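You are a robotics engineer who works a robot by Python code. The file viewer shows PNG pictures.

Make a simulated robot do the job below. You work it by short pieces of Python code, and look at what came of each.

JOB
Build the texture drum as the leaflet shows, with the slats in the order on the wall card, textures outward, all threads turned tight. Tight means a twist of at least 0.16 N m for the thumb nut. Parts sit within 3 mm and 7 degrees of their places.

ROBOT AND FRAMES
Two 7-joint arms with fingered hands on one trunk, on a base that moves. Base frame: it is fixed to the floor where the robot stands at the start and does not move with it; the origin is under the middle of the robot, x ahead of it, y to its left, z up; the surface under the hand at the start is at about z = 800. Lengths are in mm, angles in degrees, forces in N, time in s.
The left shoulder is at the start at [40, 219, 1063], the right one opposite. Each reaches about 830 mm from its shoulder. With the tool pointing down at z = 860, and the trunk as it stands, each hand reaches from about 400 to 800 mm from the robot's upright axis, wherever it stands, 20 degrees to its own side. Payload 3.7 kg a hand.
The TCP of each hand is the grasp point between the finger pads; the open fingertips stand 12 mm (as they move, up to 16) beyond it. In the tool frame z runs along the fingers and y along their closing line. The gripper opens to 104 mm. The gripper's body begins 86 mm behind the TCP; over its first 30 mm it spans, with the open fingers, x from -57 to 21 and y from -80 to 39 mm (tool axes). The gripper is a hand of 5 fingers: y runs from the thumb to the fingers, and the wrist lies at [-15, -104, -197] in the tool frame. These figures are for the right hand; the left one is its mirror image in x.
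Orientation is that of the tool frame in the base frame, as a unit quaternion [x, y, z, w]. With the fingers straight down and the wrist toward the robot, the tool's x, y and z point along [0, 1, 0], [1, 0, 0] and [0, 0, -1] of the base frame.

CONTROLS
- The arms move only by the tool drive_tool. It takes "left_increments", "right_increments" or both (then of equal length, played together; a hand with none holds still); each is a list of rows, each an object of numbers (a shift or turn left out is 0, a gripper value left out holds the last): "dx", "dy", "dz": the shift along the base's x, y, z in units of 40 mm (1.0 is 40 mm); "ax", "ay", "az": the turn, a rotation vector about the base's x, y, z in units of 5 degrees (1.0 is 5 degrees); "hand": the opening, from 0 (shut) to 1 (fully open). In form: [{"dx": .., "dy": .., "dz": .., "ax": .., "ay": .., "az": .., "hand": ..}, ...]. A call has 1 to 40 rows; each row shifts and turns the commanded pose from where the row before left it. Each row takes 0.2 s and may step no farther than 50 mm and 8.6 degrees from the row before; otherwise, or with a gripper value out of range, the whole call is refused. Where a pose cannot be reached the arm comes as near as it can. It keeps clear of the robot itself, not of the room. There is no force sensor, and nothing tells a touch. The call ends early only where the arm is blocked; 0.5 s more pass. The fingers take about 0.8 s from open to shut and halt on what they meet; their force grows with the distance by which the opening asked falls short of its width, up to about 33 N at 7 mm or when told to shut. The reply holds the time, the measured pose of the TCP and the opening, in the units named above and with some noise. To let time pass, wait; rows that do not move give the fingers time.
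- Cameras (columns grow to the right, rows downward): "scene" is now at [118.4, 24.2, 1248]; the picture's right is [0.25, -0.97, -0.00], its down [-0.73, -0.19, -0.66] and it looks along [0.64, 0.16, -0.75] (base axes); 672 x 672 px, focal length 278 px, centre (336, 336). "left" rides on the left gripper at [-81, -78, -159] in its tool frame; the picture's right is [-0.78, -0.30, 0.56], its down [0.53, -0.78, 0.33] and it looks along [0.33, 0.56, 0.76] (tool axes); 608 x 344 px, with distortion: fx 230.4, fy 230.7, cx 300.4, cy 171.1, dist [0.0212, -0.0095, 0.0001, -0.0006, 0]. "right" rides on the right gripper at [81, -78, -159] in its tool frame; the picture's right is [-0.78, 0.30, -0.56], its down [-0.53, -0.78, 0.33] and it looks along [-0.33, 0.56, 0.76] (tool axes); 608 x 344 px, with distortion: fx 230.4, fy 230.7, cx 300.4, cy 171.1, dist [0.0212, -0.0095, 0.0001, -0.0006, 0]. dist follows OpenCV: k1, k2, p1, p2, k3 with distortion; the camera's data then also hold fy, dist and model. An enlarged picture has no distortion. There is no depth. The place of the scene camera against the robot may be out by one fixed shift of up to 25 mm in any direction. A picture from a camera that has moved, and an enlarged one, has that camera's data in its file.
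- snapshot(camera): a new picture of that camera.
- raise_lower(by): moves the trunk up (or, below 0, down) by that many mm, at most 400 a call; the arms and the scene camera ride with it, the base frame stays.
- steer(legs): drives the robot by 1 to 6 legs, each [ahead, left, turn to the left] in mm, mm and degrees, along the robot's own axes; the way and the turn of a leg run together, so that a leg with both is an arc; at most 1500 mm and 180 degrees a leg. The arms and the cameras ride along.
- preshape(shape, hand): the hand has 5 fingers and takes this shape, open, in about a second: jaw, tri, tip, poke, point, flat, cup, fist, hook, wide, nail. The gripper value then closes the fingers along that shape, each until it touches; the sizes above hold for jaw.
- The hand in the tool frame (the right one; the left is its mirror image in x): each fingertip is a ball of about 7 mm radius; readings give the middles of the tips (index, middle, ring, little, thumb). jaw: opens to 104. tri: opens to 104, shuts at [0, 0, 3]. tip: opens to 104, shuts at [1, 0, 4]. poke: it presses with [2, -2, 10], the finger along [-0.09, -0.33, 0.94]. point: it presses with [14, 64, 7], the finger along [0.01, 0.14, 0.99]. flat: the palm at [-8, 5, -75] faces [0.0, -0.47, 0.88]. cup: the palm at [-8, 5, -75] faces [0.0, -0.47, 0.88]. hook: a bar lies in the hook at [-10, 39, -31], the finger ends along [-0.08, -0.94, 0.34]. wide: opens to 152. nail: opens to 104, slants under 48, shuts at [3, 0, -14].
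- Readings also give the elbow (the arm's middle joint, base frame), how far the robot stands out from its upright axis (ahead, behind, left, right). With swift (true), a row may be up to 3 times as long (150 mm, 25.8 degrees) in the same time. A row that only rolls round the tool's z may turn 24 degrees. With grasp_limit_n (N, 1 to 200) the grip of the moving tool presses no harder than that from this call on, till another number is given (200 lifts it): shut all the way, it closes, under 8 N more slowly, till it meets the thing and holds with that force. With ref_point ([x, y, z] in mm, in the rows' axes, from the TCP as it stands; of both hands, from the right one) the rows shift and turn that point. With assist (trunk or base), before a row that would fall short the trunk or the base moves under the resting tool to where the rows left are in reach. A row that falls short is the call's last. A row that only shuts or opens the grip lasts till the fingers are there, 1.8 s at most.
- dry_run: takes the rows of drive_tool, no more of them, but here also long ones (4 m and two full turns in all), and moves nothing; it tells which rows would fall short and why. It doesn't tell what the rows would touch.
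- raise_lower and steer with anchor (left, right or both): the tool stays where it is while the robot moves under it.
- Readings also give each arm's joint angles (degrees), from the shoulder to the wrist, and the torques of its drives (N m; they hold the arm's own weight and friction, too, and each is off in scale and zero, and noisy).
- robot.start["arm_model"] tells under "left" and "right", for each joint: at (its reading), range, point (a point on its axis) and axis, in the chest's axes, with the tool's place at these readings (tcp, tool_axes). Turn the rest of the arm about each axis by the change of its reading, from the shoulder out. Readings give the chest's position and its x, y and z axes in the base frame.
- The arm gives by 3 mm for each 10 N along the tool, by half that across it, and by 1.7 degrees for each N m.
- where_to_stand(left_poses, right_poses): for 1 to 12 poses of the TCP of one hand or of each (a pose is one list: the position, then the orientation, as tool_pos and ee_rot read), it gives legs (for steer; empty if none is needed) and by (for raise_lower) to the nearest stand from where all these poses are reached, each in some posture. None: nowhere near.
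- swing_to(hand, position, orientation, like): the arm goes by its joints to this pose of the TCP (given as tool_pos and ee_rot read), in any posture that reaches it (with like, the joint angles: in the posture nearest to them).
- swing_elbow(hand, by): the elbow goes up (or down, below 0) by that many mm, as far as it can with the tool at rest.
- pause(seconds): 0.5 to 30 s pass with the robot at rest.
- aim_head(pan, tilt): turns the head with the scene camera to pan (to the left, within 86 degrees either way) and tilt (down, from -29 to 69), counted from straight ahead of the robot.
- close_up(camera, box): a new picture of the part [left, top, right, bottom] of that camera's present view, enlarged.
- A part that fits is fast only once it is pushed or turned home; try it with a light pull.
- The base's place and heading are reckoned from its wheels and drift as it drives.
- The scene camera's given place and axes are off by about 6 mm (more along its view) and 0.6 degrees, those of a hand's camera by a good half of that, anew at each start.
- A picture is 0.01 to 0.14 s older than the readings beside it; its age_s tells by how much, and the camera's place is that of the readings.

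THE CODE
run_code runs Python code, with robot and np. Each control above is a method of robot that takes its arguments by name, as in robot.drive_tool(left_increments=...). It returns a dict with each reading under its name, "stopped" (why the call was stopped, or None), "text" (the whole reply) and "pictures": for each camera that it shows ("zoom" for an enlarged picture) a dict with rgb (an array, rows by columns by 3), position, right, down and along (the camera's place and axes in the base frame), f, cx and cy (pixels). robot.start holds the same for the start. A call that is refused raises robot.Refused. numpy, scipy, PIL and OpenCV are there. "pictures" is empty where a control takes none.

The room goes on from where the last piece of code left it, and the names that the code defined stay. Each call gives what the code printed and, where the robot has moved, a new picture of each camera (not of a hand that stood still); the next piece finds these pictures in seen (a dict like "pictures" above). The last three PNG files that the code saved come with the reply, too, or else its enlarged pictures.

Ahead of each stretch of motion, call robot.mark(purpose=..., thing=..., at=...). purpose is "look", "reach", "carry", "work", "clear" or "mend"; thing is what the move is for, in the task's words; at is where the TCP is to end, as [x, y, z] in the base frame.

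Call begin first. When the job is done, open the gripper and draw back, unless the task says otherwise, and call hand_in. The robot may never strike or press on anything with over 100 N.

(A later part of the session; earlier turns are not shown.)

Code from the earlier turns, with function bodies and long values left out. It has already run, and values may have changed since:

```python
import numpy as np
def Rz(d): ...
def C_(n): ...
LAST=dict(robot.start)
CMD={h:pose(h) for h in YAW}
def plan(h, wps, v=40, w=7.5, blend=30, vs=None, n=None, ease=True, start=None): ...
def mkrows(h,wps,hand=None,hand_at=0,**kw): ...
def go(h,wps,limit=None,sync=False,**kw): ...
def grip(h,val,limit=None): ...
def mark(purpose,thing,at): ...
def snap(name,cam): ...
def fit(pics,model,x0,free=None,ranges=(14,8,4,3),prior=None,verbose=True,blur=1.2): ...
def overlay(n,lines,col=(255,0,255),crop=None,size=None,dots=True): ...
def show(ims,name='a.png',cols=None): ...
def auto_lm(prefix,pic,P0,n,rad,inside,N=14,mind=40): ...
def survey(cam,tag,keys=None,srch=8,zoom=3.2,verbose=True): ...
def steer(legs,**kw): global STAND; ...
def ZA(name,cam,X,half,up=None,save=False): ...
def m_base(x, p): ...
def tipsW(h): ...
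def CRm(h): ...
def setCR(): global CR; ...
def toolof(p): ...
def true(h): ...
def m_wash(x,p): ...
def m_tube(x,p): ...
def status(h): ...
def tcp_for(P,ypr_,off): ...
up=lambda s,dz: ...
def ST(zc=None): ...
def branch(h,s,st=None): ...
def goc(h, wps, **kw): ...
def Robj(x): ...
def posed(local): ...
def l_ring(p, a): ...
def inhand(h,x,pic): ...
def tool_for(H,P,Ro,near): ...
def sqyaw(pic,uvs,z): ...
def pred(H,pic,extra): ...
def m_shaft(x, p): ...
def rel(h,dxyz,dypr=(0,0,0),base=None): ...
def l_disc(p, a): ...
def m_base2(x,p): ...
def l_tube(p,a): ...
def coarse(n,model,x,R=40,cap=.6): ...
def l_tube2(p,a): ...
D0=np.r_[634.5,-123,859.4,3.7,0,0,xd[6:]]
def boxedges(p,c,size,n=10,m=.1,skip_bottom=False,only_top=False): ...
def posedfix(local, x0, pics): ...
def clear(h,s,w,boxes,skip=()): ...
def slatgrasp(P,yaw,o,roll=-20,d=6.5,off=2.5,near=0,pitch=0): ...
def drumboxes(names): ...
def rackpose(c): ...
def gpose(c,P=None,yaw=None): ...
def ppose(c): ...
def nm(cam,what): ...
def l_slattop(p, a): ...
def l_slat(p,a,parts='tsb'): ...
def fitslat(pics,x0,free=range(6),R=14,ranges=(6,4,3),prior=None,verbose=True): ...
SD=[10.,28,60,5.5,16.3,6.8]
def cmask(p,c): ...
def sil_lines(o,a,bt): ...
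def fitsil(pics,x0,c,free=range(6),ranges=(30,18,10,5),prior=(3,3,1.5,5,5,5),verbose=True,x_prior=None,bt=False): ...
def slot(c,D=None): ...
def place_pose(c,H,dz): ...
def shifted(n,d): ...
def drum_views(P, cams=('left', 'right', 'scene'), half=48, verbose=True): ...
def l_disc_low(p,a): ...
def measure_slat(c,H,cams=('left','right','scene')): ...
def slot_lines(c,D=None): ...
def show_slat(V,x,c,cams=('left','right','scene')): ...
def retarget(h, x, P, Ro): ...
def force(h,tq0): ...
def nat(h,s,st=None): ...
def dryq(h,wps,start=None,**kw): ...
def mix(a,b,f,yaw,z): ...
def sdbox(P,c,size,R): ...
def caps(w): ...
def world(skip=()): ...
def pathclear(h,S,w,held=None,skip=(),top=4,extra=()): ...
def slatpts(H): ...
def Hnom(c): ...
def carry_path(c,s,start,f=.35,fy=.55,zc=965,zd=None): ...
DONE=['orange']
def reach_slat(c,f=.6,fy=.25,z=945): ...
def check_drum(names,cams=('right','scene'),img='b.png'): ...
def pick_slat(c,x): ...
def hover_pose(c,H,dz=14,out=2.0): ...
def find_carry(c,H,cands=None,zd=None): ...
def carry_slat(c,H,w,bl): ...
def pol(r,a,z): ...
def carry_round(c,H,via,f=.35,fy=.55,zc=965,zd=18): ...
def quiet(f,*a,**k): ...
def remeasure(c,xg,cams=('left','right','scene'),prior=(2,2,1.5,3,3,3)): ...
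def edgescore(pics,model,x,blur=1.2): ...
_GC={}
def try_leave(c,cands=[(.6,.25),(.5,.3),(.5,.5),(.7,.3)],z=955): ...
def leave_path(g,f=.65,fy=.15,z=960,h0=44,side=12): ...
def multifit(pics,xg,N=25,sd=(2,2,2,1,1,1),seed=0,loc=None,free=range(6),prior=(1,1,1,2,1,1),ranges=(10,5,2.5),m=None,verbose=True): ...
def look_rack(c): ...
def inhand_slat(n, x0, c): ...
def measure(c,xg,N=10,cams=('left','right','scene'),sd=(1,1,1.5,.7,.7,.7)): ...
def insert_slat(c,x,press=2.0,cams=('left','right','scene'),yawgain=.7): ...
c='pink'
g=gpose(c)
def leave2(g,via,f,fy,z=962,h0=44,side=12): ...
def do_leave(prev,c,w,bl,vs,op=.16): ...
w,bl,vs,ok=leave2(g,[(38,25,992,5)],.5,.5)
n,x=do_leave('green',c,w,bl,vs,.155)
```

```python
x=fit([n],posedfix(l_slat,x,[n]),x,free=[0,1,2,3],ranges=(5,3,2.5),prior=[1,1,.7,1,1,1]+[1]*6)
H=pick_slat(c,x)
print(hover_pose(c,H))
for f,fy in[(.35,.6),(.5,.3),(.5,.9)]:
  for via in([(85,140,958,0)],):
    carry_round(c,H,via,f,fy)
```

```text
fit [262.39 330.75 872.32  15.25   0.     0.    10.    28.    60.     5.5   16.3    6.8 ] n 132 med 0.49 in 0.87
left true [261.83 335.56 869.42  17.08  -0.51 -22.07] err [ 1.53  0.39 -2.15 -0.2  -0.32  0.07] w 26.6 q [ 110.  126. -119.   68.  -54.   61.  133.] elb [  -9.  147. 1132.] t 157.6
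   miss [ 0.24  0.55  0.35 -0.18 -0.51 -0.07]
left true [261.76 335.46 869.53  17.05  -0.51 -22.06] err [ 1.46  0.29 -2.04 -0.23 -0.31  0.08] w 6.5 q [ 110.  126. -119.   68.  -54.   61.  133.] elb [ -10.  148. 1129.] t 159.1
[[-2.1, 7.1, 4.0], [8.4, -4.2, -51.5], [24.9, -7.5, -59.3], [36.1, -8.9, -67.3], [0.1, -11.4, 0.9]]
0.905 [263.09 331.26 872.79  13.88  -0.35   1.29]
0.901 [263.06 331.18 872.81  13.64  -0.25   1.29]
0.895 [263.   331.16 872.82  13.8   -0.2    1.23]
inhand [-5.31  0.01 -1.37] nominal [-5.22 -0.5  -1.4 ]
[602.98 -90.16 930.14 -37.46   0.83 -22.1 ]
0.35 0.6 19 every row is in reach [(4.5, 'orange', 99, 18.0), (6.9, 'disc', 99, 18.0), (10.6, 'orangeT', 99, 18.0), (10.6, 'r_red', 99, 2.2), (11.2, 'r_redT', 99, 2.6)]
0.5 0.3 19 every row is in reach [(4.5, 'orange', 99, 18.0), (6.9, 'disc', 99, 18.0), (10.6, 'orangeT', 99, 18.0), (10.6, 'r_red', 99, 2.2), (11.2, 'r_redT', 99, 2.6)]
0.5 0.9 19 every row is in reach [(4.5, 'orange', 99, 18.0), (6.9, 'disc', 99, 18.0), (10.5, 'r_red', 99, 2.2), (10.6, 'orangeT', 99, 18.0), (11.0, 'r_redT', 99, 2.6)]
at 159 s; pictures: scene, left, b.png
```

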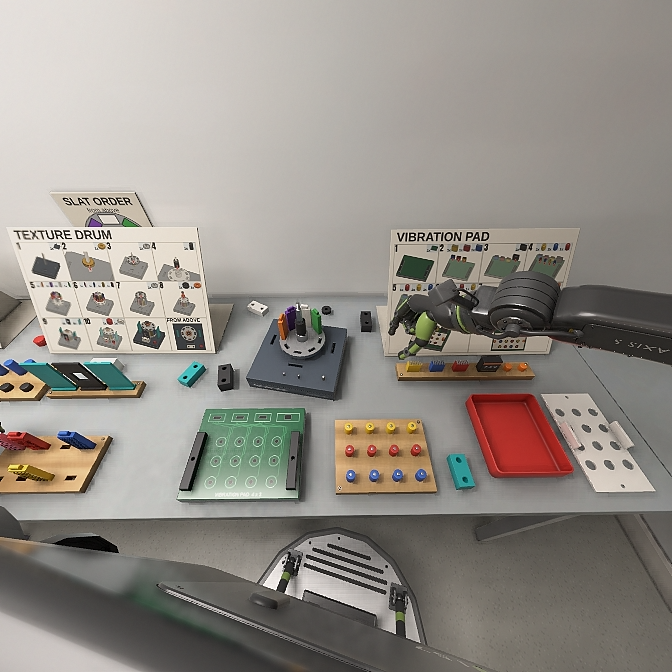

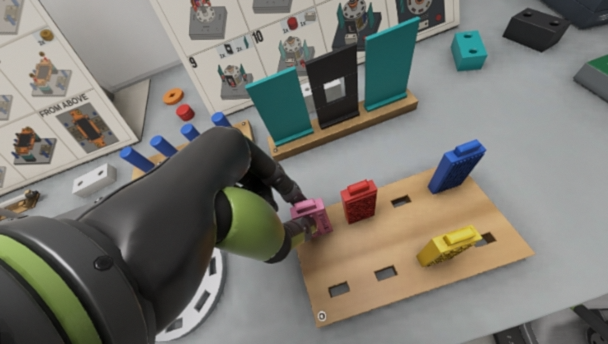

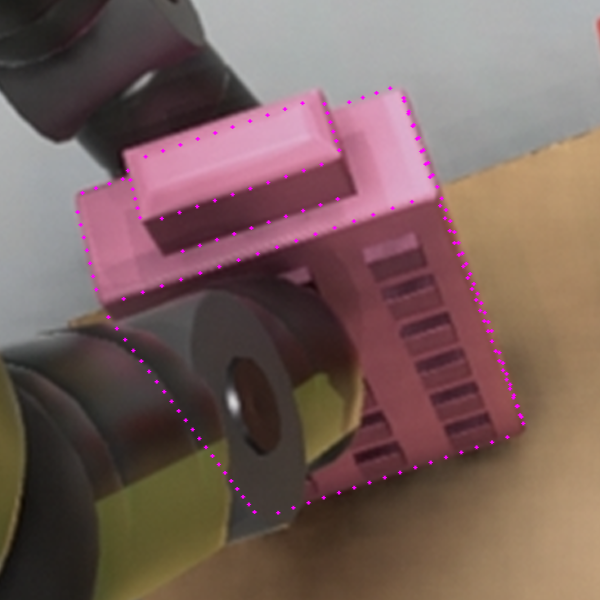

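```python
def do_carry(c,H,w,bl):
    mark('carry',c+' slat',place_pose(c,H,0))
    r=go('left',w,blend=bl,vs=[8,28]+[42]*(len(w)-5)+[40 if len(w)==6 else 30,22,10],w=8);print(LAST['left_fingertips'])
    n=nm('left','t');snap(n,'left');x0=pred(H,n,SD);print(x0[:6])
    return measure(c,x0+np.r_[0,0,2,np.zeros(9)],N=16,sd=(1.5,1.5,2,1,1,1))
w,bl,ok,cl=carry_round(c,H,[(85,145,958,0)],.35,.6)
S,_=plan('left',w,blend=bl,w=8);print(pathclear('left',S,8,slatpts(H),skip=('table',),top=12))
V,x=do_carry(c,H,w,bl)
```

```text
0.35 0.6 19 every row is in reach [(4.5, 'orange', 99, 18.0), (6.9, 'disc', 99, 18.0), (10.6, 'orangeT', 99, 18.0), (10.6, 'r_red', 99, 2.2), (11.1, 'r_redT', 99, 2.6)]
[(4.5, 'orange', 99, 18.0), (6.9, 'disc', 99, 18.0), (10.6, 'orangeT', 99, 18.0), (10.6, 'r_red', 99, 2.2), (11.1, 'r_redT', 99, 2.6), (11.2, 'shaft', 1, 18.0), (11.6, 'thread', 2, 18.0), (14.3, 'spacer', 0, 18.0), (21.1, 'purpleT', 11, 18.0), (25.3, 'purple', 11, 18.0), (27.9, 'base', 99, 18.0), (35.2, 'r_blueT', 99, 5.5)]
left true [606.61 -89.74 928.43 -37.55   0.83 -22.25] err [ 3.63  0.42 -1.71 -0.09  0.01 -0.14] w 5.9 q [  92.   62. -111.   90.  -50.   41.  154.] elb [ 318.  153. 1202.] t 164.0
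[[-2.1, 7.1, 4.0], [7.5, -1.4, -59.5], [25.7, -4.2, -66.0], [36.4, -5.6, -71.3], [0.1, -11.4, 0.9]]
[603.9  -93.2  931.7  -40.71  -0.12   0.08]
sil [601.05 -91.49 935.37 -41.89   0.24   0.45] n [46, 44, 73] med 0.64 dil [1.5  1.64 0.29]
0.885 [601.25 -91.61 935.22 -43.34   0.23   0.88]
0.882 [601.16 -91.59 935.3  -43.22   0.23   0.82]
0.865 [601.15 -91.58 935.05 -44.02   0.09   0.67]
tenon tip - slot [-1.56  3.59  9.02] top [-0.53  3.32 15.82] yaw -2.7 tilt [0.23 0.88]
at 164 s; pictures: scene, left, a.png
```

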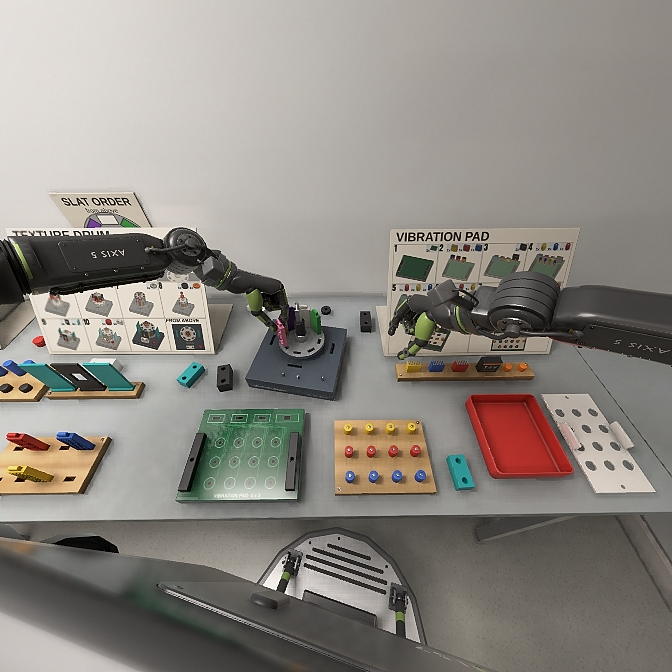

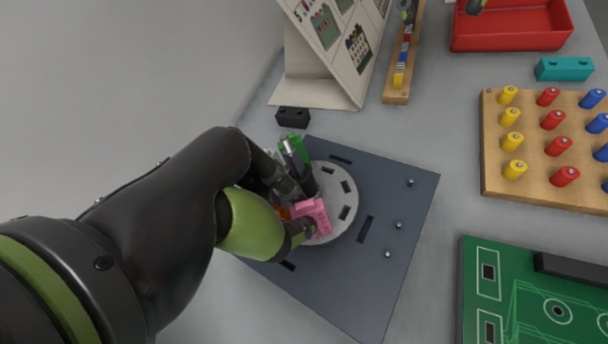

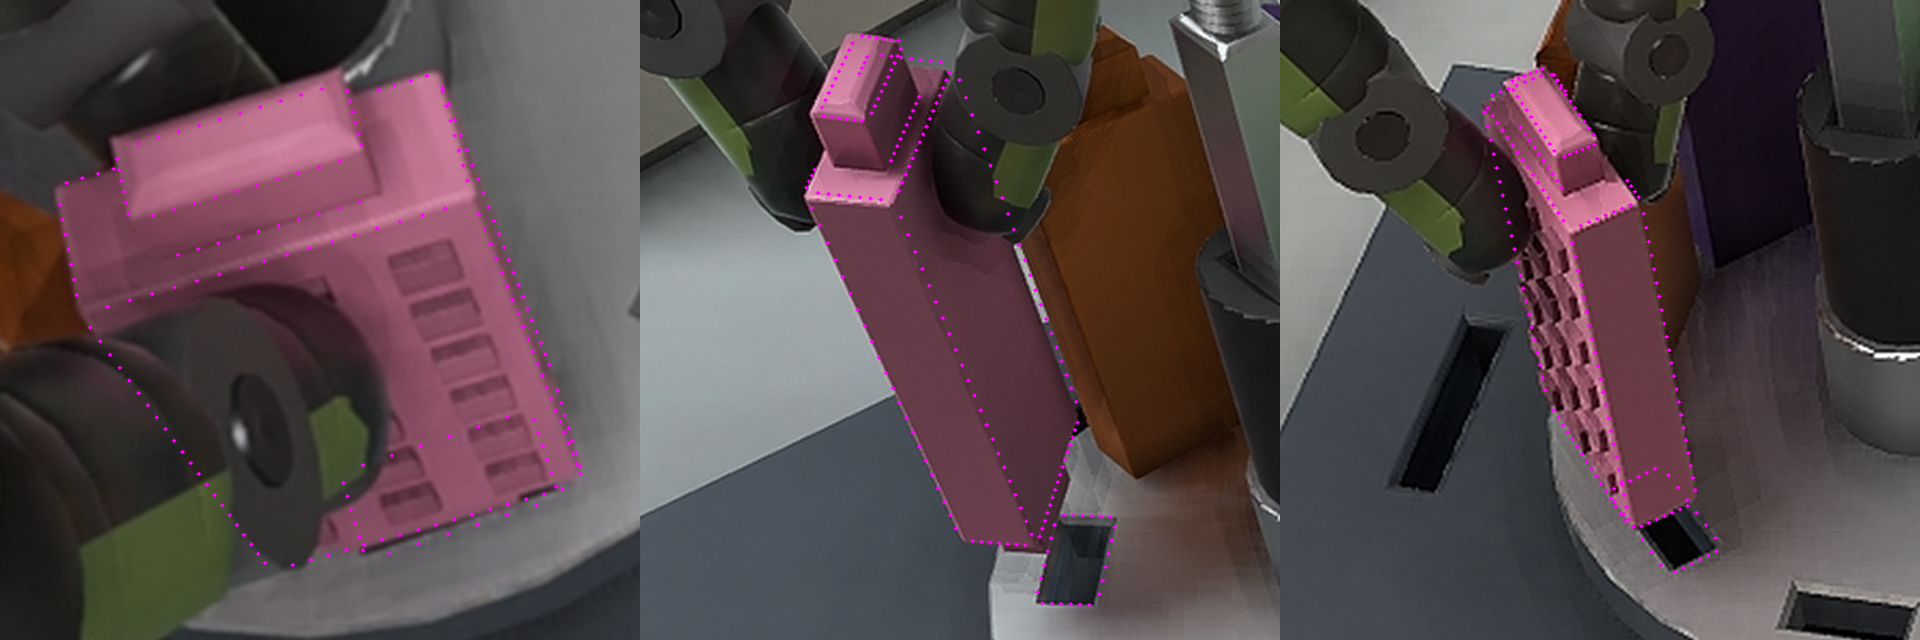

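```python
xa=multifit([V['right'],V['scene']],x,N=10,sd=(.7,.7,1,1,.5,.5));P,y=slot(c)
d=(xa[:3]+Robj(xa)@[0,0,-66.8])-(x[:3]+Robj(x)@[0,0,-66.8]);print(d)
if np.abs(d[:2]).max()<1.2:V,x=insert_slat(c,(x+xa)/2)
```

```text
0.906 [600.96 -91.48 934.96 -42.79   0.1    0.81]
0.89 [601.05 -91.48 934.97 -43.59   0.08   0.61]
0.888 [601.14 -91.35 934.79 -43.83  -0.28   0.37]
[-0.22 -0.02 -0.26]
left true [604.86 -92.87 912.14 -35.61   1.46 -21.82] err [ 1.17  0.63  0.17  0.15 -0.14 -0.1 ] w 6.2 q [  91.   62. -112.   90.  -51.   37.  155.] elb [ 316.  154. 1199.] t 165.4
F [-0.68 -0.31  2.29] [[-2.1, 7.1, 4.0], [7.5, -1.4, -59.5], [25.7, -4.2, -66.0], [36.4, -5.6, -71.3], [-1.3, -11.5, 2.1]]
sil [600.81 -96.09 920.19 321.32   0.15  -0.38] n [51, 56, 69] med 0.74 dil [-0.27 -1.28  0.2 ]
0.887 [600.98 -95.81 920.31 321.21   0.05  -0.38]
0.887 [600.99 -95.82 920.32 321.23   0.06  -0.36]
0.886 [601.03 -95.82 920.35 321.1    0.07  -0.34]
tenon tip - slot [-0.37 -0.82 -5.89] top [-0.8  -0.88  0.91] yaw 1.8 tilt [ 0.05 -0.38]
at 165 s; pictures: scene, left, a.png
```

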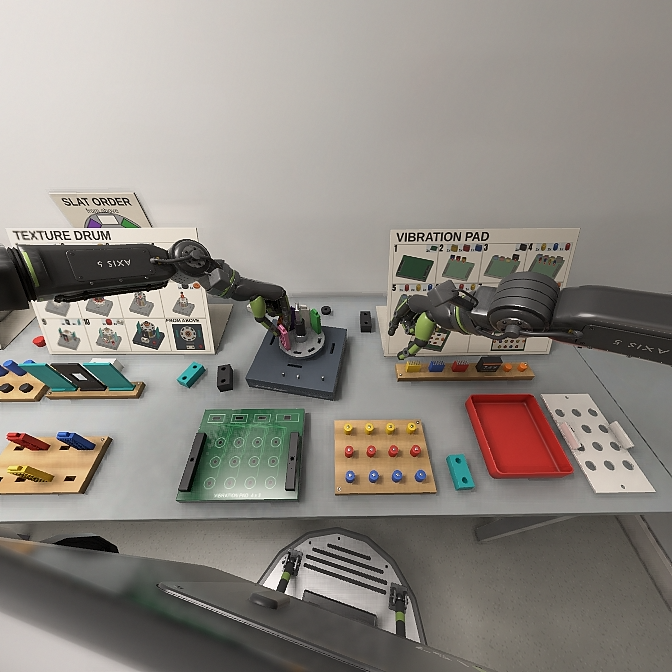

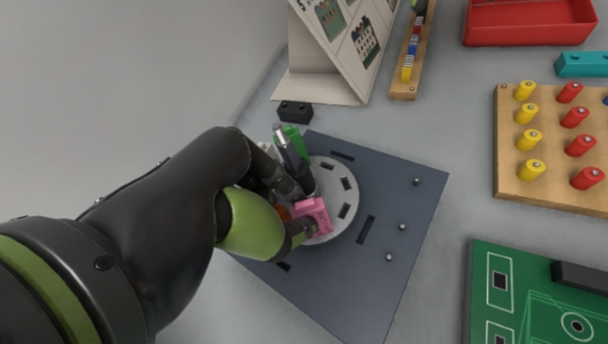

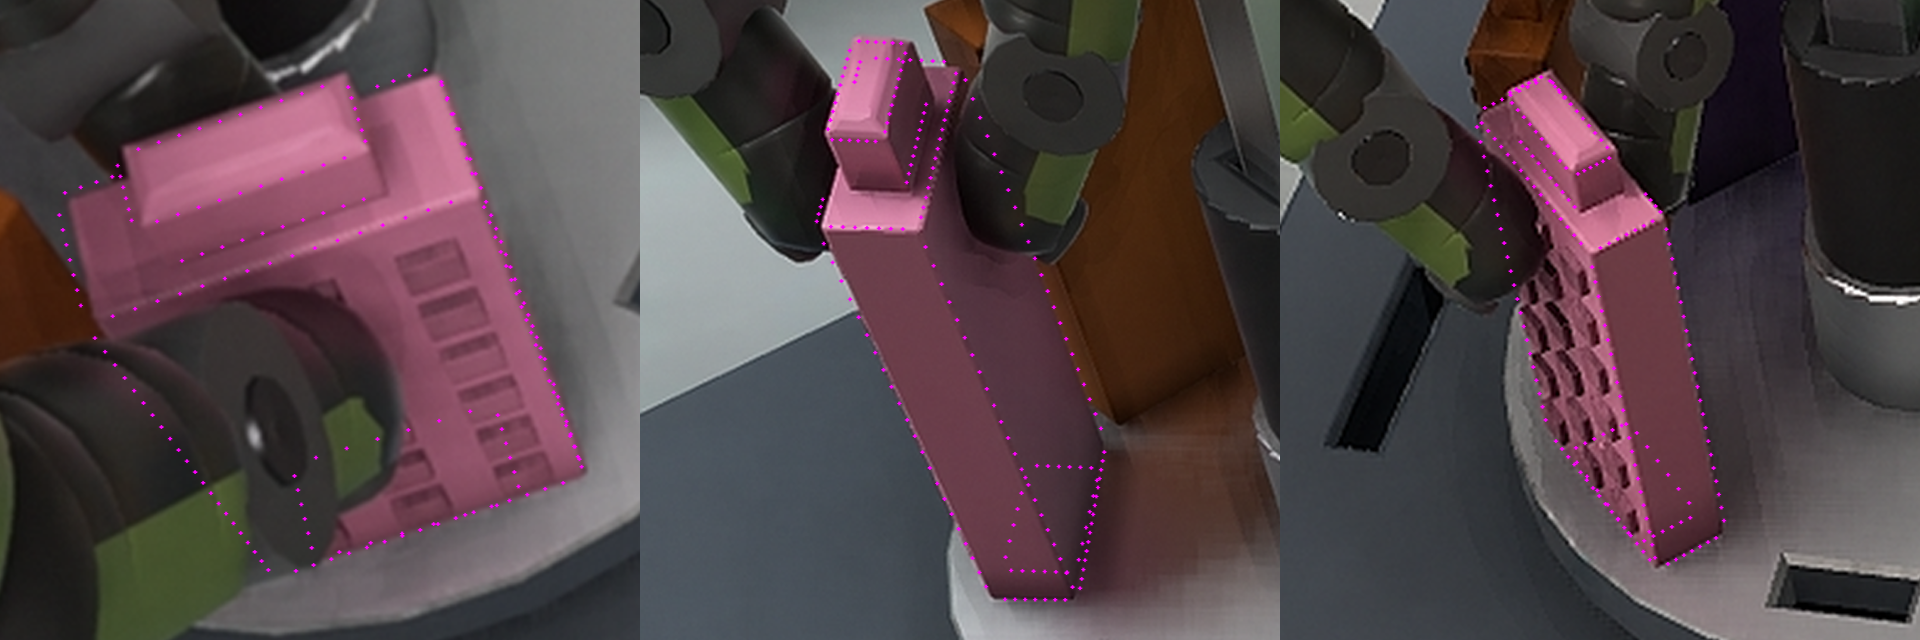

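```python
DONE.append('pink')
c='blue';g=gpose(c);print(g,ppose(c))
def leave2(g,via,f,fy,z=962,h0=44,side=12,out=0):
    cur=CMD['left'];l=Rz(cur[3])@[0,1,0];o=np.r_[cur[:2]-D0[:2],0];o/=np.linalg.norm(o)
    a=cur+np.r_[l*side+o*out+[0,0,h0],0,0,0];a[4:]=g[4:]
    V=[np.r_[pol(r,an,z_),cur[3]+dy,g[4:]] for r,an,z_,dy in via];b=V[-1] if V else a
    w=[a]+V+[mix(b,g,f,b[3]+fy*(g[3]-b[3]),z),up(g,55),up(g,22)];bl=[15]+[35]*len(V)+[80,25];vs=[16]+[28]*len(V)+[42,42,18]
    ok,t,S=dryq('left',w+[g],blend=bl+[1]);S,_=plan('left',w,blend=bl,vs=vs,w=8)
    print(via,f,fy,len(S),t,pathclear('left',S[1:],18,skip=('table',),top=6))
    return w,bl,vs,ok
w,bl,vs,ok=leave2(g,[],.5,.45,955,36,4)
if ok:n,x=do_leave('pink',c,w,bl,vs,.16)
```

```text
[ 299.    199.78  868.75 -164.6     0.    -22.  ] [ 642.12 -166.14  916.15  -85.63    0.    -22.  ]
[] 0.5 0.45 22 every row is in reach [(3.8, 'pink', 3, 0.0), (5.0, 'pinkT', 3, 0.0), (6.3, 'spacer', 0, 0.0), (6.7, 'shaft', 1, 0.0), (7.7, 'r_blueT', 3, 20.0), (8.3, 'thread', 2, 0.0)]
left true [606.17 -93.32 910.58 -35.63   1.43 -21.88] err [ 2.48  0.19 -1.39  0.13 -0.16 -0.16] w 17.5 q [  91.   62. -112.   91.  -52.   36.  155.] elb [ 317.  154. 1194.] t 167.2
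[[-0.7, 15.5, 4.6], [9.3, -3.4, -47.8], [25.0, -6.7, -55.7], [36.2, -9.0, -62.1], [-0.5, -16.2, 3.0]]
left true [ 301.51  199.65  889.52 -164.82    0.1   -22.21] err [ 2.51 -0.13 -1.23 -0.22  0.1  -0.21] w 26.2 q [  84.   91. -111.  106.  -94.  107.   39.] elb [ 166.  201. 1195.] t 171.8
0.626 [300.64 199.84 872.    16.05   0.     0.  ]
0.625 [300.63 199.83 872.    16.15   0.     0.  ]
0.61 [302.55 200.42 872.    15.73   0.     0.  ]
vs map [ 2.29 -4.22  0.  ]
right disc [ 1.19 -0.31 -0.52] 5.6
scene disc [ 0.03 -0.15 -0.55] 5.02
orange top off [ 0.14  0.49 -0.64] yaw 0.5
purple top off [-0.12 -0.31  0.3 ] yaw 0.5
white top off [-0.9  -0.43  1.14] yaw 0.8
green top off [0.74 0.81 0.37] yaw 0.8
pink top off [-0.13 -0.1   0.98] yaw 0.4
at 172 s; pictures: scene, left, a.png, b.png
```

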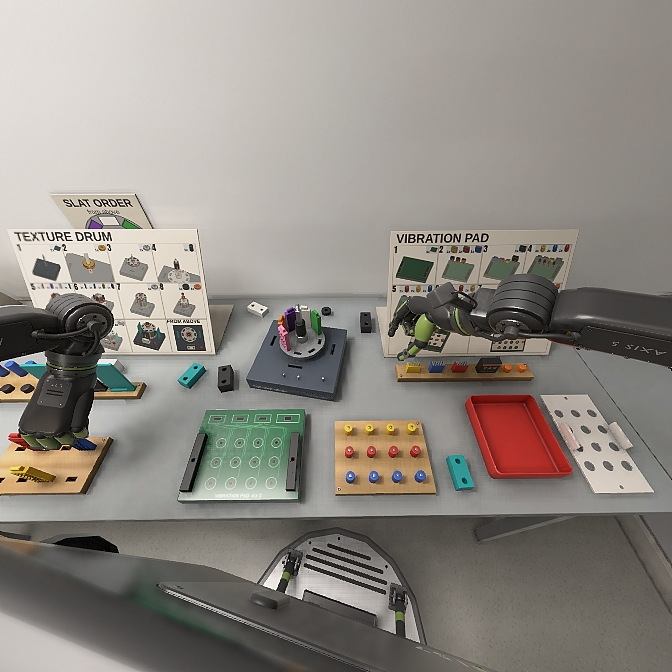

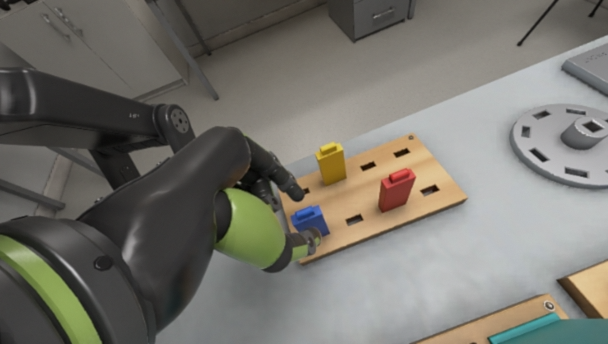

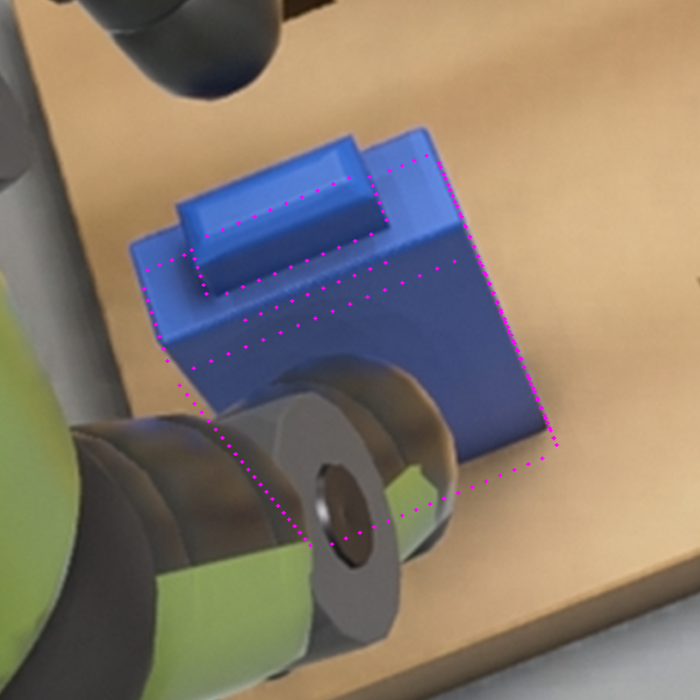

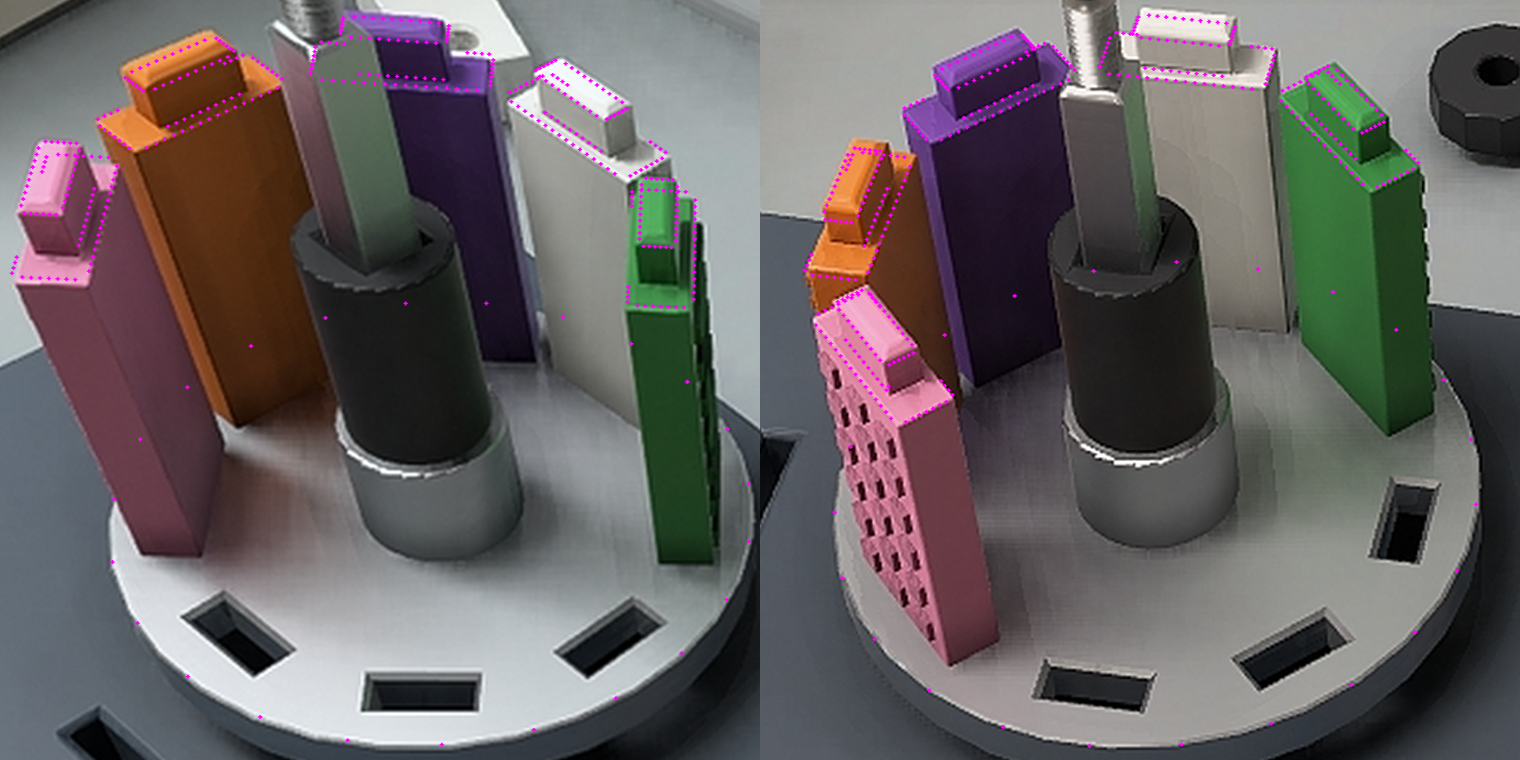

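```python
def look_rack(c):
    P,y=rackpose(c);n=nm('left','rack');ZA(n,'left',P-[0,0,15],45);x0=np.r_[P,y,0,0,SD];m=posedfix(l_slat,x0,[n]);_GC.clear();out=[]
    for a in np.arange(-6,6.1,1.5):
        for b in np.arange(-7.5,4.6,1.5):
            x=x0.copy();x[:2]+=[a,b]
            x=fit([n],m,x,free=[0,1,3],ranges=(9,4),prior=[1,1,1,.3,1,1]+[1]*6,verbose=False);out.append((edgescore([n],m,x),x))
    out.sort(key=lambda a:-a[0]);x=fit([n],m,out[0][1],free=[0,1,2,3],ranges=(4,2.5),prior=[1,1,.7,1,1,1]+[1]*6);print(round(out[0][0],2),'vs map',x[:3]-P)
    return n,x
n,x=look_rack(c);show([overlay(n,posed(l_slat)(x,C_(n)),crop=120,size=700)],'a.png')
```

```text
fit [298.23 199.24 873.65  15.44   0.     0.    10.    28.    60.     5.5   16.3    6.8 ] n 139 med 0.6 in 0.78
0.96 vs map [-0.11 -4.83  1.65]
at 172 s; pictures: a.png
```

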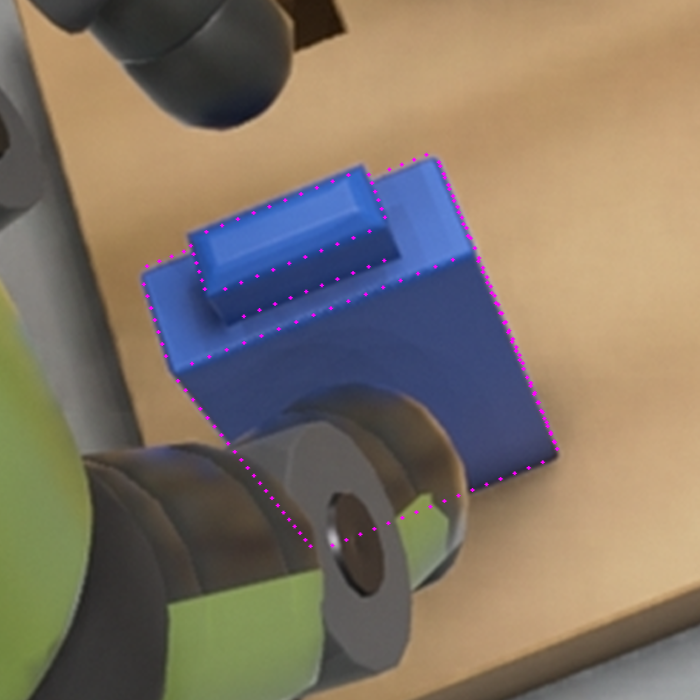

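```python
x[2]=872.8
ok,t,_=dryq('left',[gpose(c,x[:3],x[3]+2)],v=9);print(t)
if ok:
    H=pick_slat(c,x)
    print(hover_pose(c,H))
    for f,fy in[(.35,.6),(.5,.3),(.5,.9)]:
      for via in([(80,190,975,0),(72,250,965,0)],):
        carry_round(c,H,via,f,fy)
    s=place_pose(c,H,0)
    for dz in(14,0):print(dz,pathclear('left',np.array([up(s,dz),up(s,dz)]),8,top=4),pathclear('left',np.array([up(s,dz),up(s,dz)]),17,top=3))
```

```text
every row is in reach
left true [ 298.51  195.86  869.84 -162.69    0.24  -21.73] err [ 1.97  0.75 -0.93 -0.35  0.34  0.07] w 26.2 q [  82.   89. -112.  104.  -92.  103.   41.] elb [ 176.  199. 1195.] t 172.8
   miss [-0.54  0.88  0.3  -0.13  0.24  0.27]
left true [ 298.45  196.09  870.   -162.69    0.2   -21.69] err [ 1.92  0.99 -0.77 -0.35  0.3   0.1 ] w 7.9 q [  82.   89. -112.  104.  -92.  103.   41.] elb [ 176.  199. 1195.] t 174.1
[[-2.9, 6.6, 4.5], [9.1, -4.5, -48.8], [24.9, -7.0, -57.7], [35.5, -8.0, -63.8], [0.8, -12.3, 2.3]]
0.813 [299.48 201.56 873.27  12.53  -1.38   1.27]
0.696 [298.95 201.51 873.28  14.46  -1.19   0.73]
0.638 [294.37 200.7  873.13  12.85  -0.17  -3.64]
inhand [-5.79 -2.59 -1.23] nominal [-5.22 -0.5  -1.4 ]
[ 643.91 -169.53  929.98  -79.93   -1.42  -22.63]
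0.35 0.6 20 left hand would fall short: row 17, 18, 19, 20 (row 17: joint 1, 2 at its end (1 is at the shoulder); short by 24.0 mm and 0.0 degrees; another posture of the arm reaches the last pose; with [(3.7, 'thread', 5, 19.0), (4.5, 'green', 99, 19.0), (6.1, 'shaft', 4, 19.0), (6.9, 'disc', 99, 19.0), (10.4, 'greenT', 3, 19.0)]
0.5 0.3 20 left hand would fall short: row 16, 17, 18, 19 (row 16: joint 1, 2 at its end (1 is at the shoulder); short by 25.0 mm and 1.0 degrees; another posture of the arm reaches the last pose; with [(3.7, 'thread', 5, 19.0), (4.5, 'green', 99, 19.0), (6.1, 'shaft', 4, 19.0), (6.9, 'disc', 99, 19.0), (10.4, 'greenT', 3, 19.0)]
0.5 0.9 21 left hand would fall short: row 18, 19, 20, 21 (row 18: joint 1, 2 at its end (1 is at the shoulder); short by 22.0 mm and 0.0 degrees; another posture of the arm reaches the last pose; with [(3.7, 'thread', 5, 20.0), (4.5, 'green', 99, 20.0), (6.1, 'shaft', 4, 20.0), (6.9, 'disc', 99, 20.0), (10.4, 'greenT', 3, 20.0)]
14 [(3.2, 'thread', 5, 0.0), (4.6, 'shaft', 4, 0.0), (8.0, 'green', 3, 0.0), (10.6, 'greenT', 3, 0.0)] [(2.0, 'shaft', 4, 0.0), (2.9, 'thread', 5, 0.0), (8.8, 'spacer', 6, 0.0)]
0 [(2.7, 'shaft', 5, 0.0), (2.8, 'thread', 5, 0.0), (5.4, 'green', 3, 0.0), (6.4, 'greenT', 7, 0.0)] [(2.0, 'shaft', 4, 0.0), (2.5, 'thread', 5, 0.0), (4.3, 'spacer', 3, 0.0)]
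at 174 s; pictures: scene, left, b.png
```

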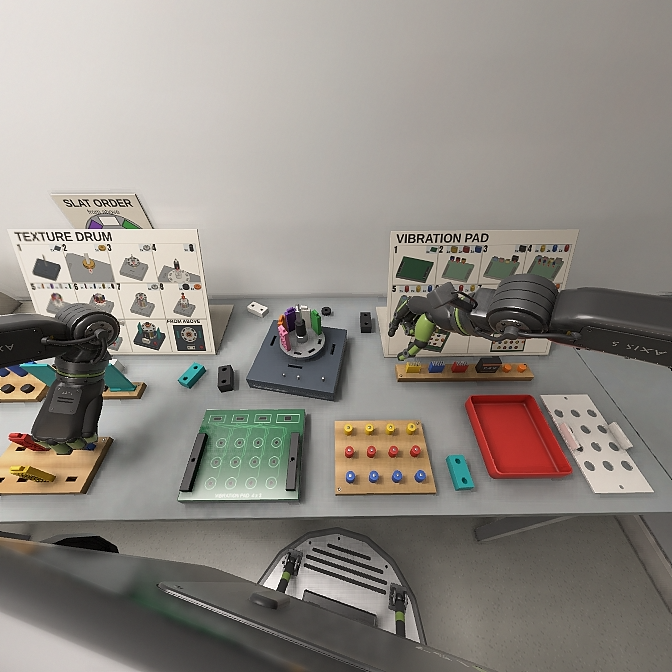

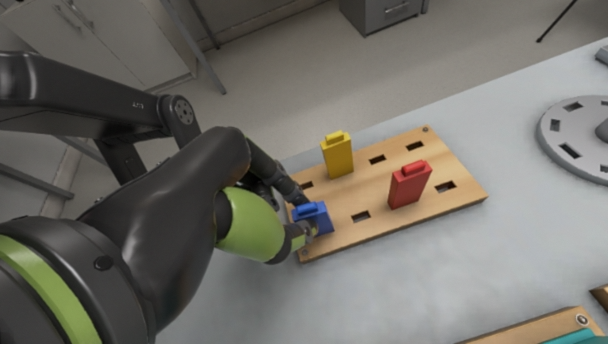

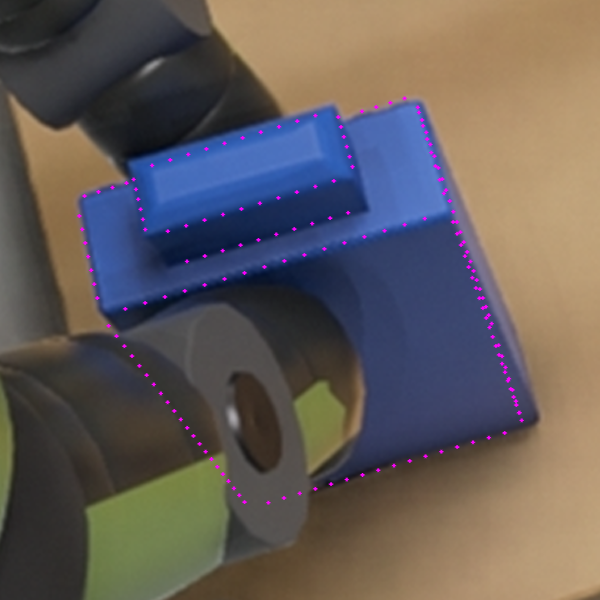

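```python
def inhand_slat(n,x0,c):
    best=[];m=posedfix(l_slat,x0,[n]);_GC.clear();foot=x0[:3]-[0,0,62]
    for yw in(0,-4):
      for a in(-3.5,-1.7,0,1.7,3.5):
        for b in(-3,-1.5,0,1.5):
            x=x0.copy();x[3]+=yw;x[4]=b;x[5]=a;x[:3]=foot+Robj(x)@[0,0,62]
            x=fit([n],m,x,free=[0,1,3,4,5],ranges=(8,4,2.5),prior=[1,1,.4,2,1,1]+[1]*6,verbose=False);best.append((edgescore([n],m,x),x))
    best.sort(key=lambda a:-a[0])
    for s_,x_ in best[:3]:print(round(s_,3),x_[:6])
    return best[0][1]
n=nm('left','grip');ZA(n,'left',x[:3]-[0,0,15],45);x0=x.copy();x0[2]+=.5
x2=inhand_slat(n,x0,c);H=inhand('left',x2,n);print(H[0],hover_pose(c,H))
show([overlay(n,posed(l_slat)(x2,C_(n)),crop=60,size=700)],'b.png')
print(branch('left',hover_pose(c,H)))
for via in([(80,190,975,0),(72,250,965,0)],[(80,190,975,25),(72,250,965,12)],[(80,190,975,-25),(72,250,965,-5)],[(130,190,975,40),(72,240,965,20)]):
  print(via)
  for f in(.2,.5,.8):
    print(f,[(fy,quiet(carry_round,c,H,via,f,fy)[2]) for fy in(.1,.5,1.0,1.5)])
```

```text
0.832 [299.51 202.   873.19  12.52  -1.82   1.33]
0.827 [299.59 201.52 873.25  11.96  -1.18   1.43]
0.814 [299.49 202.02 873.19  12.03  -1.98   1.3 ]
[-6.13 -2.76 -1.  ] [ 644.31 -169.61  930.    -79.92   -1.61  -23.04]
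d 576 m 36 [  87   27 -107   47  -37   79  116] | m 32 [ 80  28 -90  47 129 -83 -60]
[(80, 190, 975, 0), (72, 250, 965, 0)]
0.2 [(0.1, False), (0.5, False), (1.0, True), (1.5, True)]
0.5 [(0.1, False), (0.5, False), (1.0, False), (1.5, True)]
0.8 [(0.1, False), (0.5, False), (1.0, False), (1.5, False)]
[(80, 190, 975, 25), (72, 250, 965, 12)]
0.2 [(0.1, False), (0.5, False), (1.0, True), (1.5, False)]
0.5 [(0.1, False), (0.5, False), (1.0, False), (1.5, False)]
0.8 [(0.1, False), (0.5, False), (1.0, False), (1.5, False)]
[(80, 190, 975, -25), (72, 250, 965, -5)]
0.2 [(0.1, False), (0.5, False), (1.0, False), (1.5, True)]
0.5 [(0.1, False), (0.5, False), (1.0, False), (1.5, False)]
0.8 [(0.1, False), (0.5, False), (1.0, False), (1.5, False)]
[(130, 190, 975, 40), (72, 240, 965, 20)]
0.2 [(0.1, False), (0.5, True), (1.0, False), (1.5, False)]
0.5 [(0.1, False), (0.5, False), (1.0, False), (1.5, False)]
0.8 [(0.1, False), (0.5, False), (1.0, False), (1.5, False)]
at 174 s; pictures: scene, b.png
```

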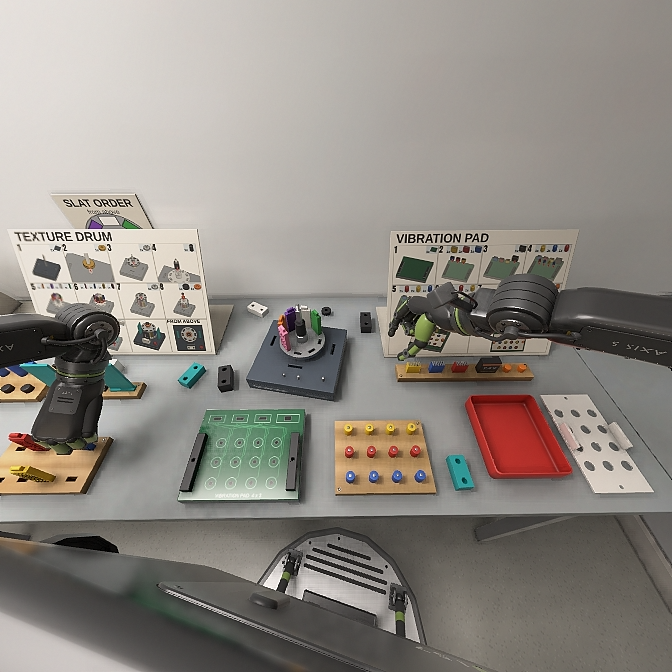

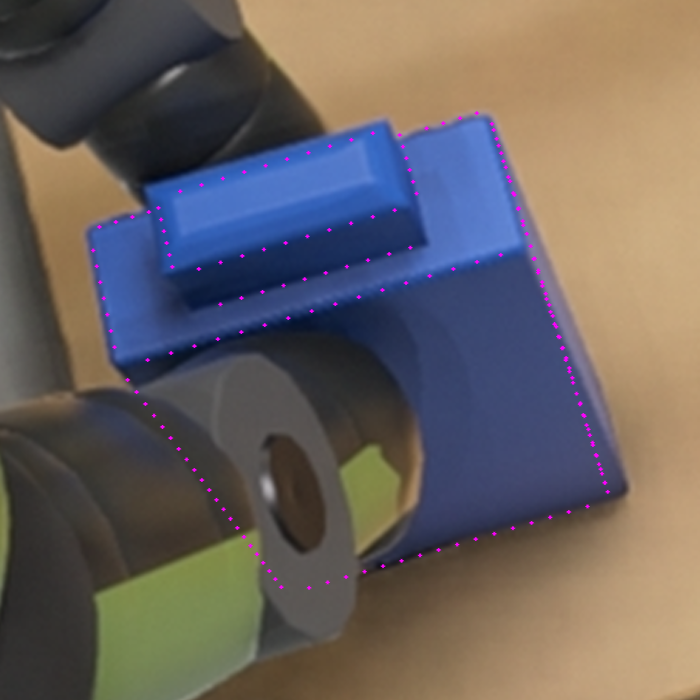

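```python
def carry_w(c,H,via,f,fy,zc=965,zd=18,out=2.5):
    s=hover_pose(c,H,14,out);a=CMD['left'].copy();a[2]=zc-8
    V=[np.r_[pol(r,an,z),s[3]+dy,s[4:]] for r,an,z,dy in via]
    m=mix(a,V[0],f,a[3]+fy*(V[0][3]-a[3]),zc)
    w=[up(CMD['left'],14),a,m]+V+[up(hover_pose(c,H,14,out+1.5),zd),s];bl=[3,50,80]+[40]*len(V)+[8]
    vs=[8,28]+[42]*(len(w)-5)+[40 if len(w)==6 else 30,22,10]
    return w,bl,vs
def exact(h,w,tail=(),**kw):
    S,rows=mkrows(h,w,**kw);rows=list(rows)+list(tail)
    if len(rows)>40:return None,'long',S
    t=robot.dry_run(**{h+'_increments':rows})['text'].split('\n')[0];return 'every row' in t,t[:150],S
tail=[{'dz':-.1}]*5
for via in([(80,195,975,0),(72,250,965,0)],[(85,205,975,10),(72,255,965,3)]):
  print(via)
  for f in(.05,.1,.15,.2,.3,.4):
    o=[]
    for fy in(.7,.85,1.0,1.15,1.3,1.5):
        w,bl,vs=carry_w(c,H,via,f,fy);ok,t,S=exact('left',w,tail,blend=bl,vs=vs,w=8);o.append((fy,ok,len(S)))
    print(f,o)
```

```text
[(80, 195, 975, 0), (72, 250, 965, 0)]
Traceback (most recent call last):
  File "code113", line 18, in <module>
    w,bl,vs=carry_w(c,H,via,f,fy);ok,t,S=exact('left',w,tail,blend=bl,vs=vs,w=8);o.append((fy,ok,len(S)))
                                         ~~~~~^^^^^^^^^^^^^^^^^^^^^^^^^^^^^^^^^^
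TypeError: exact() got multiple values for argument 'w'
at 174 s; pictures: none, as the robot has not moved
```

```python
def exact(h,wps,tail=(),**kw):
    S,rows=mkrows(h,wps,**kw);rows=list(rows)+list(tail)
    if len(rows)>40:return None,'long',S
    t=robot.dry_run(**{h+'_increments':rows})['text'].split('\n')[0];return 'every row' in t,t[:150],S
for via in([(80,195,975,0),(72,250,965,0)],[(85,205,975,10),(72,255,965,3)]):
  print(via)
  for f in(.05,.1,.15,.2,.3,.4):
    o=[]
    for fy in(.7,.85,1.0,1.15,1.3,1.5):
        w,bl,vs=carry_w(c,H,via,f,fy);ok,t,S=exact('left',w,tail,blend=bl,vs=vs,w=8);o.append((fy,ok,len(S)))
    print(f,o)
```

```text
[(80, 195, 975, 0), (72, 250, 965, 0)]
0.05 [(0.7, True, 29), (0.85, True, 30), (1.0, True, 32), (1.15, True, 33), (1.3, True, 35), (1.5, None, 37)]
0.1 [(0.7, True, 28), (0.85, True, 30), (1.0, True, 31), (1.15, True, 33), (1.3, True, 34), (1.5, True, 36)]
0.15 [(0.7, True, 28), (0.85, True, 29), (1.0, True, 31), (1.15, True, 32), (1.3, True, 34), (1.5, True, 36)]
0.2 [(0.7, False, 27), (0.85, True, 29), (1.0, True, 30), (1.15, True, 32), (1.3, True, 33), (1.5, True, 35)]
0.3 [(0.7, False, 26), (0.85, False, 28), (1.0, True, 29), (1.15, True, 31), (1.3, True, 32), (1.5, True, 34)]
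0.4 [(0.7, False, 25), (0.85, False, 27), (1.0, False, 28), (1.15, False, 30), (1.3, True, 31), (1.5, True, 33)]
[(85, 205, 975, 10), (72, 255, 965, 3)]
0.05 [(0.7, True, 30), (0.85, True, 32), (1.0, True, 33), (1.15, True, 35), (1.3, None, 37), (1.5, None, 39)]
0.1 [(0.7, True, 29), (0.85, True, 31), (1.0, True, 33), (1.15, True, 34), (1.3, True, 36), (1.5, None, 38)]
0.15 [(0.7, True, 29), (0.85, True, 30), (1.0, True, 32), (1.15, True, 34), (1.3, True, 35), (1.5, None, 38)]
0.2 [(0.7, True, 28), (0.85, True, 30), (1.0, True, 32), (1.15, True, 33), (1.3, True, 35), (1.5, None, 37)]
0.3 [(0.7, False, 27), (0.85, False, 29), (1.0, True, 30), (1.15, True, 32), (1.3, True, 34), (1.5, True, 36)]
0.4 [(0.7, False, 26), (0.85, False, 28), (1.0, False, 29), (1.15, False, 31), (1.3, True, 33), (1.5, True, 35)]
at 174 s; pictures: scene
```

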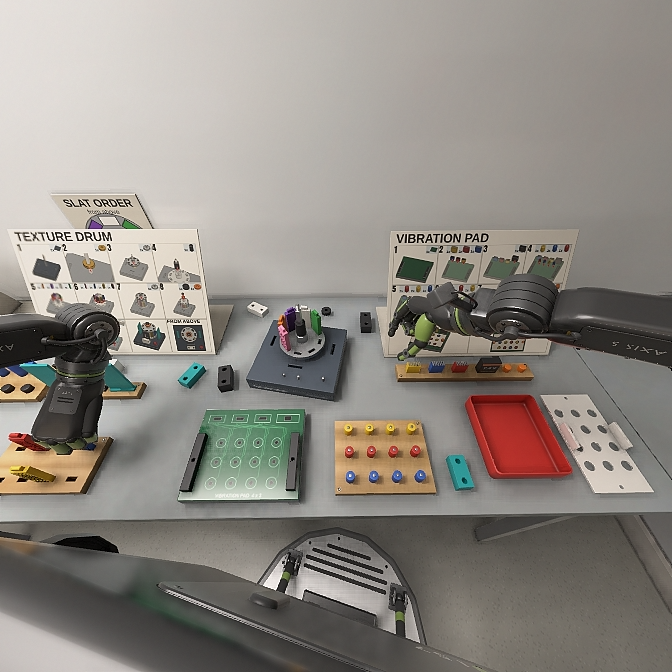

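```python
def do_carry(c,H,w,bl,vs):
    ok,t,S=exact('left',w,tail,blend=bl,vs=vs,w=8);cl=pathclear('left',S,8,slatpts(H),skip=('table',),top=7);print(t,cl)
    if ok is False or cl[0][0]<1:return None,None
    mark('carry',c+' slat',place_pose(c,H,0))
    r=go('left',w,blend=bl,vs=vs,w=8);print(LAST['left_fingertips'])
    n=nm('left','t');snap(n,'left');x0=pred(H,n,SD);print(x0[:6])
    return measure(c,x0+np.r_[0,0,2,np.zeros(9)],N=16,sd=(1.5,1.5,2,1.5,1,1))
w,bl,vs=carry_w(c,H,[(82,195,975,0),(74,250,965,0)],.18,1.0,out=3)
V,x=do_carry(c,H,w,bl,vs)
```

```text
every row is in reach [(4.7, 'thread', 5, 30.0), (5.2, 'green', 99, 30.0), (6.9, 'disc', 99, 30.0), (7.4, 'shaft', 4, 30.0), (9.9, 'greenT', 3, 30.0), (15.7, 'spacer', 6, 30.0), (27.9, 'base', 99, 30.0)]
left true [ 644.66 -170.26  930.06  -80.21   -1.66  -23.14] err [ 0.25  0.35  0.06 -0.28 -0.05 -0.1 ] w 4.5 q [ 69.  26. -56.  48. -79.  95. 127.] elb [ 432.    6. 1102.] t 181.0
[[-1.0, 7.2, 4.5], [9.2, -2.2, -58.1], [26.1, -3.4, -66.7], [36.5, -7.0, -70.2], [-1.6, -12.9, 1.7]]
[ 639.04 -168.53  933.48   95.03    0.03    0.11]
sil [ 636.57 -168.18  938.27  103.02    5.3     3.24] n [53, 56, 73] med 0.91 dil [ 3.77 -0.88  1.48]
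0.921 [ 636.68 -168.33  938.23  103.1     6.01    2.98]
0.921 [ 636.8  -168.34  938.26  103.14    5.99    3.18]
0.919 [ 636.67 -168.31  938.24  103.15    6.      2.96]
tenon tip - slot [-5.28  4.58 12.49] top [-1.81 -2.41 18.83] yaw 7.8 tilt [6.01 2.98]
at 181 s; pictures: scene, left, a.png
```

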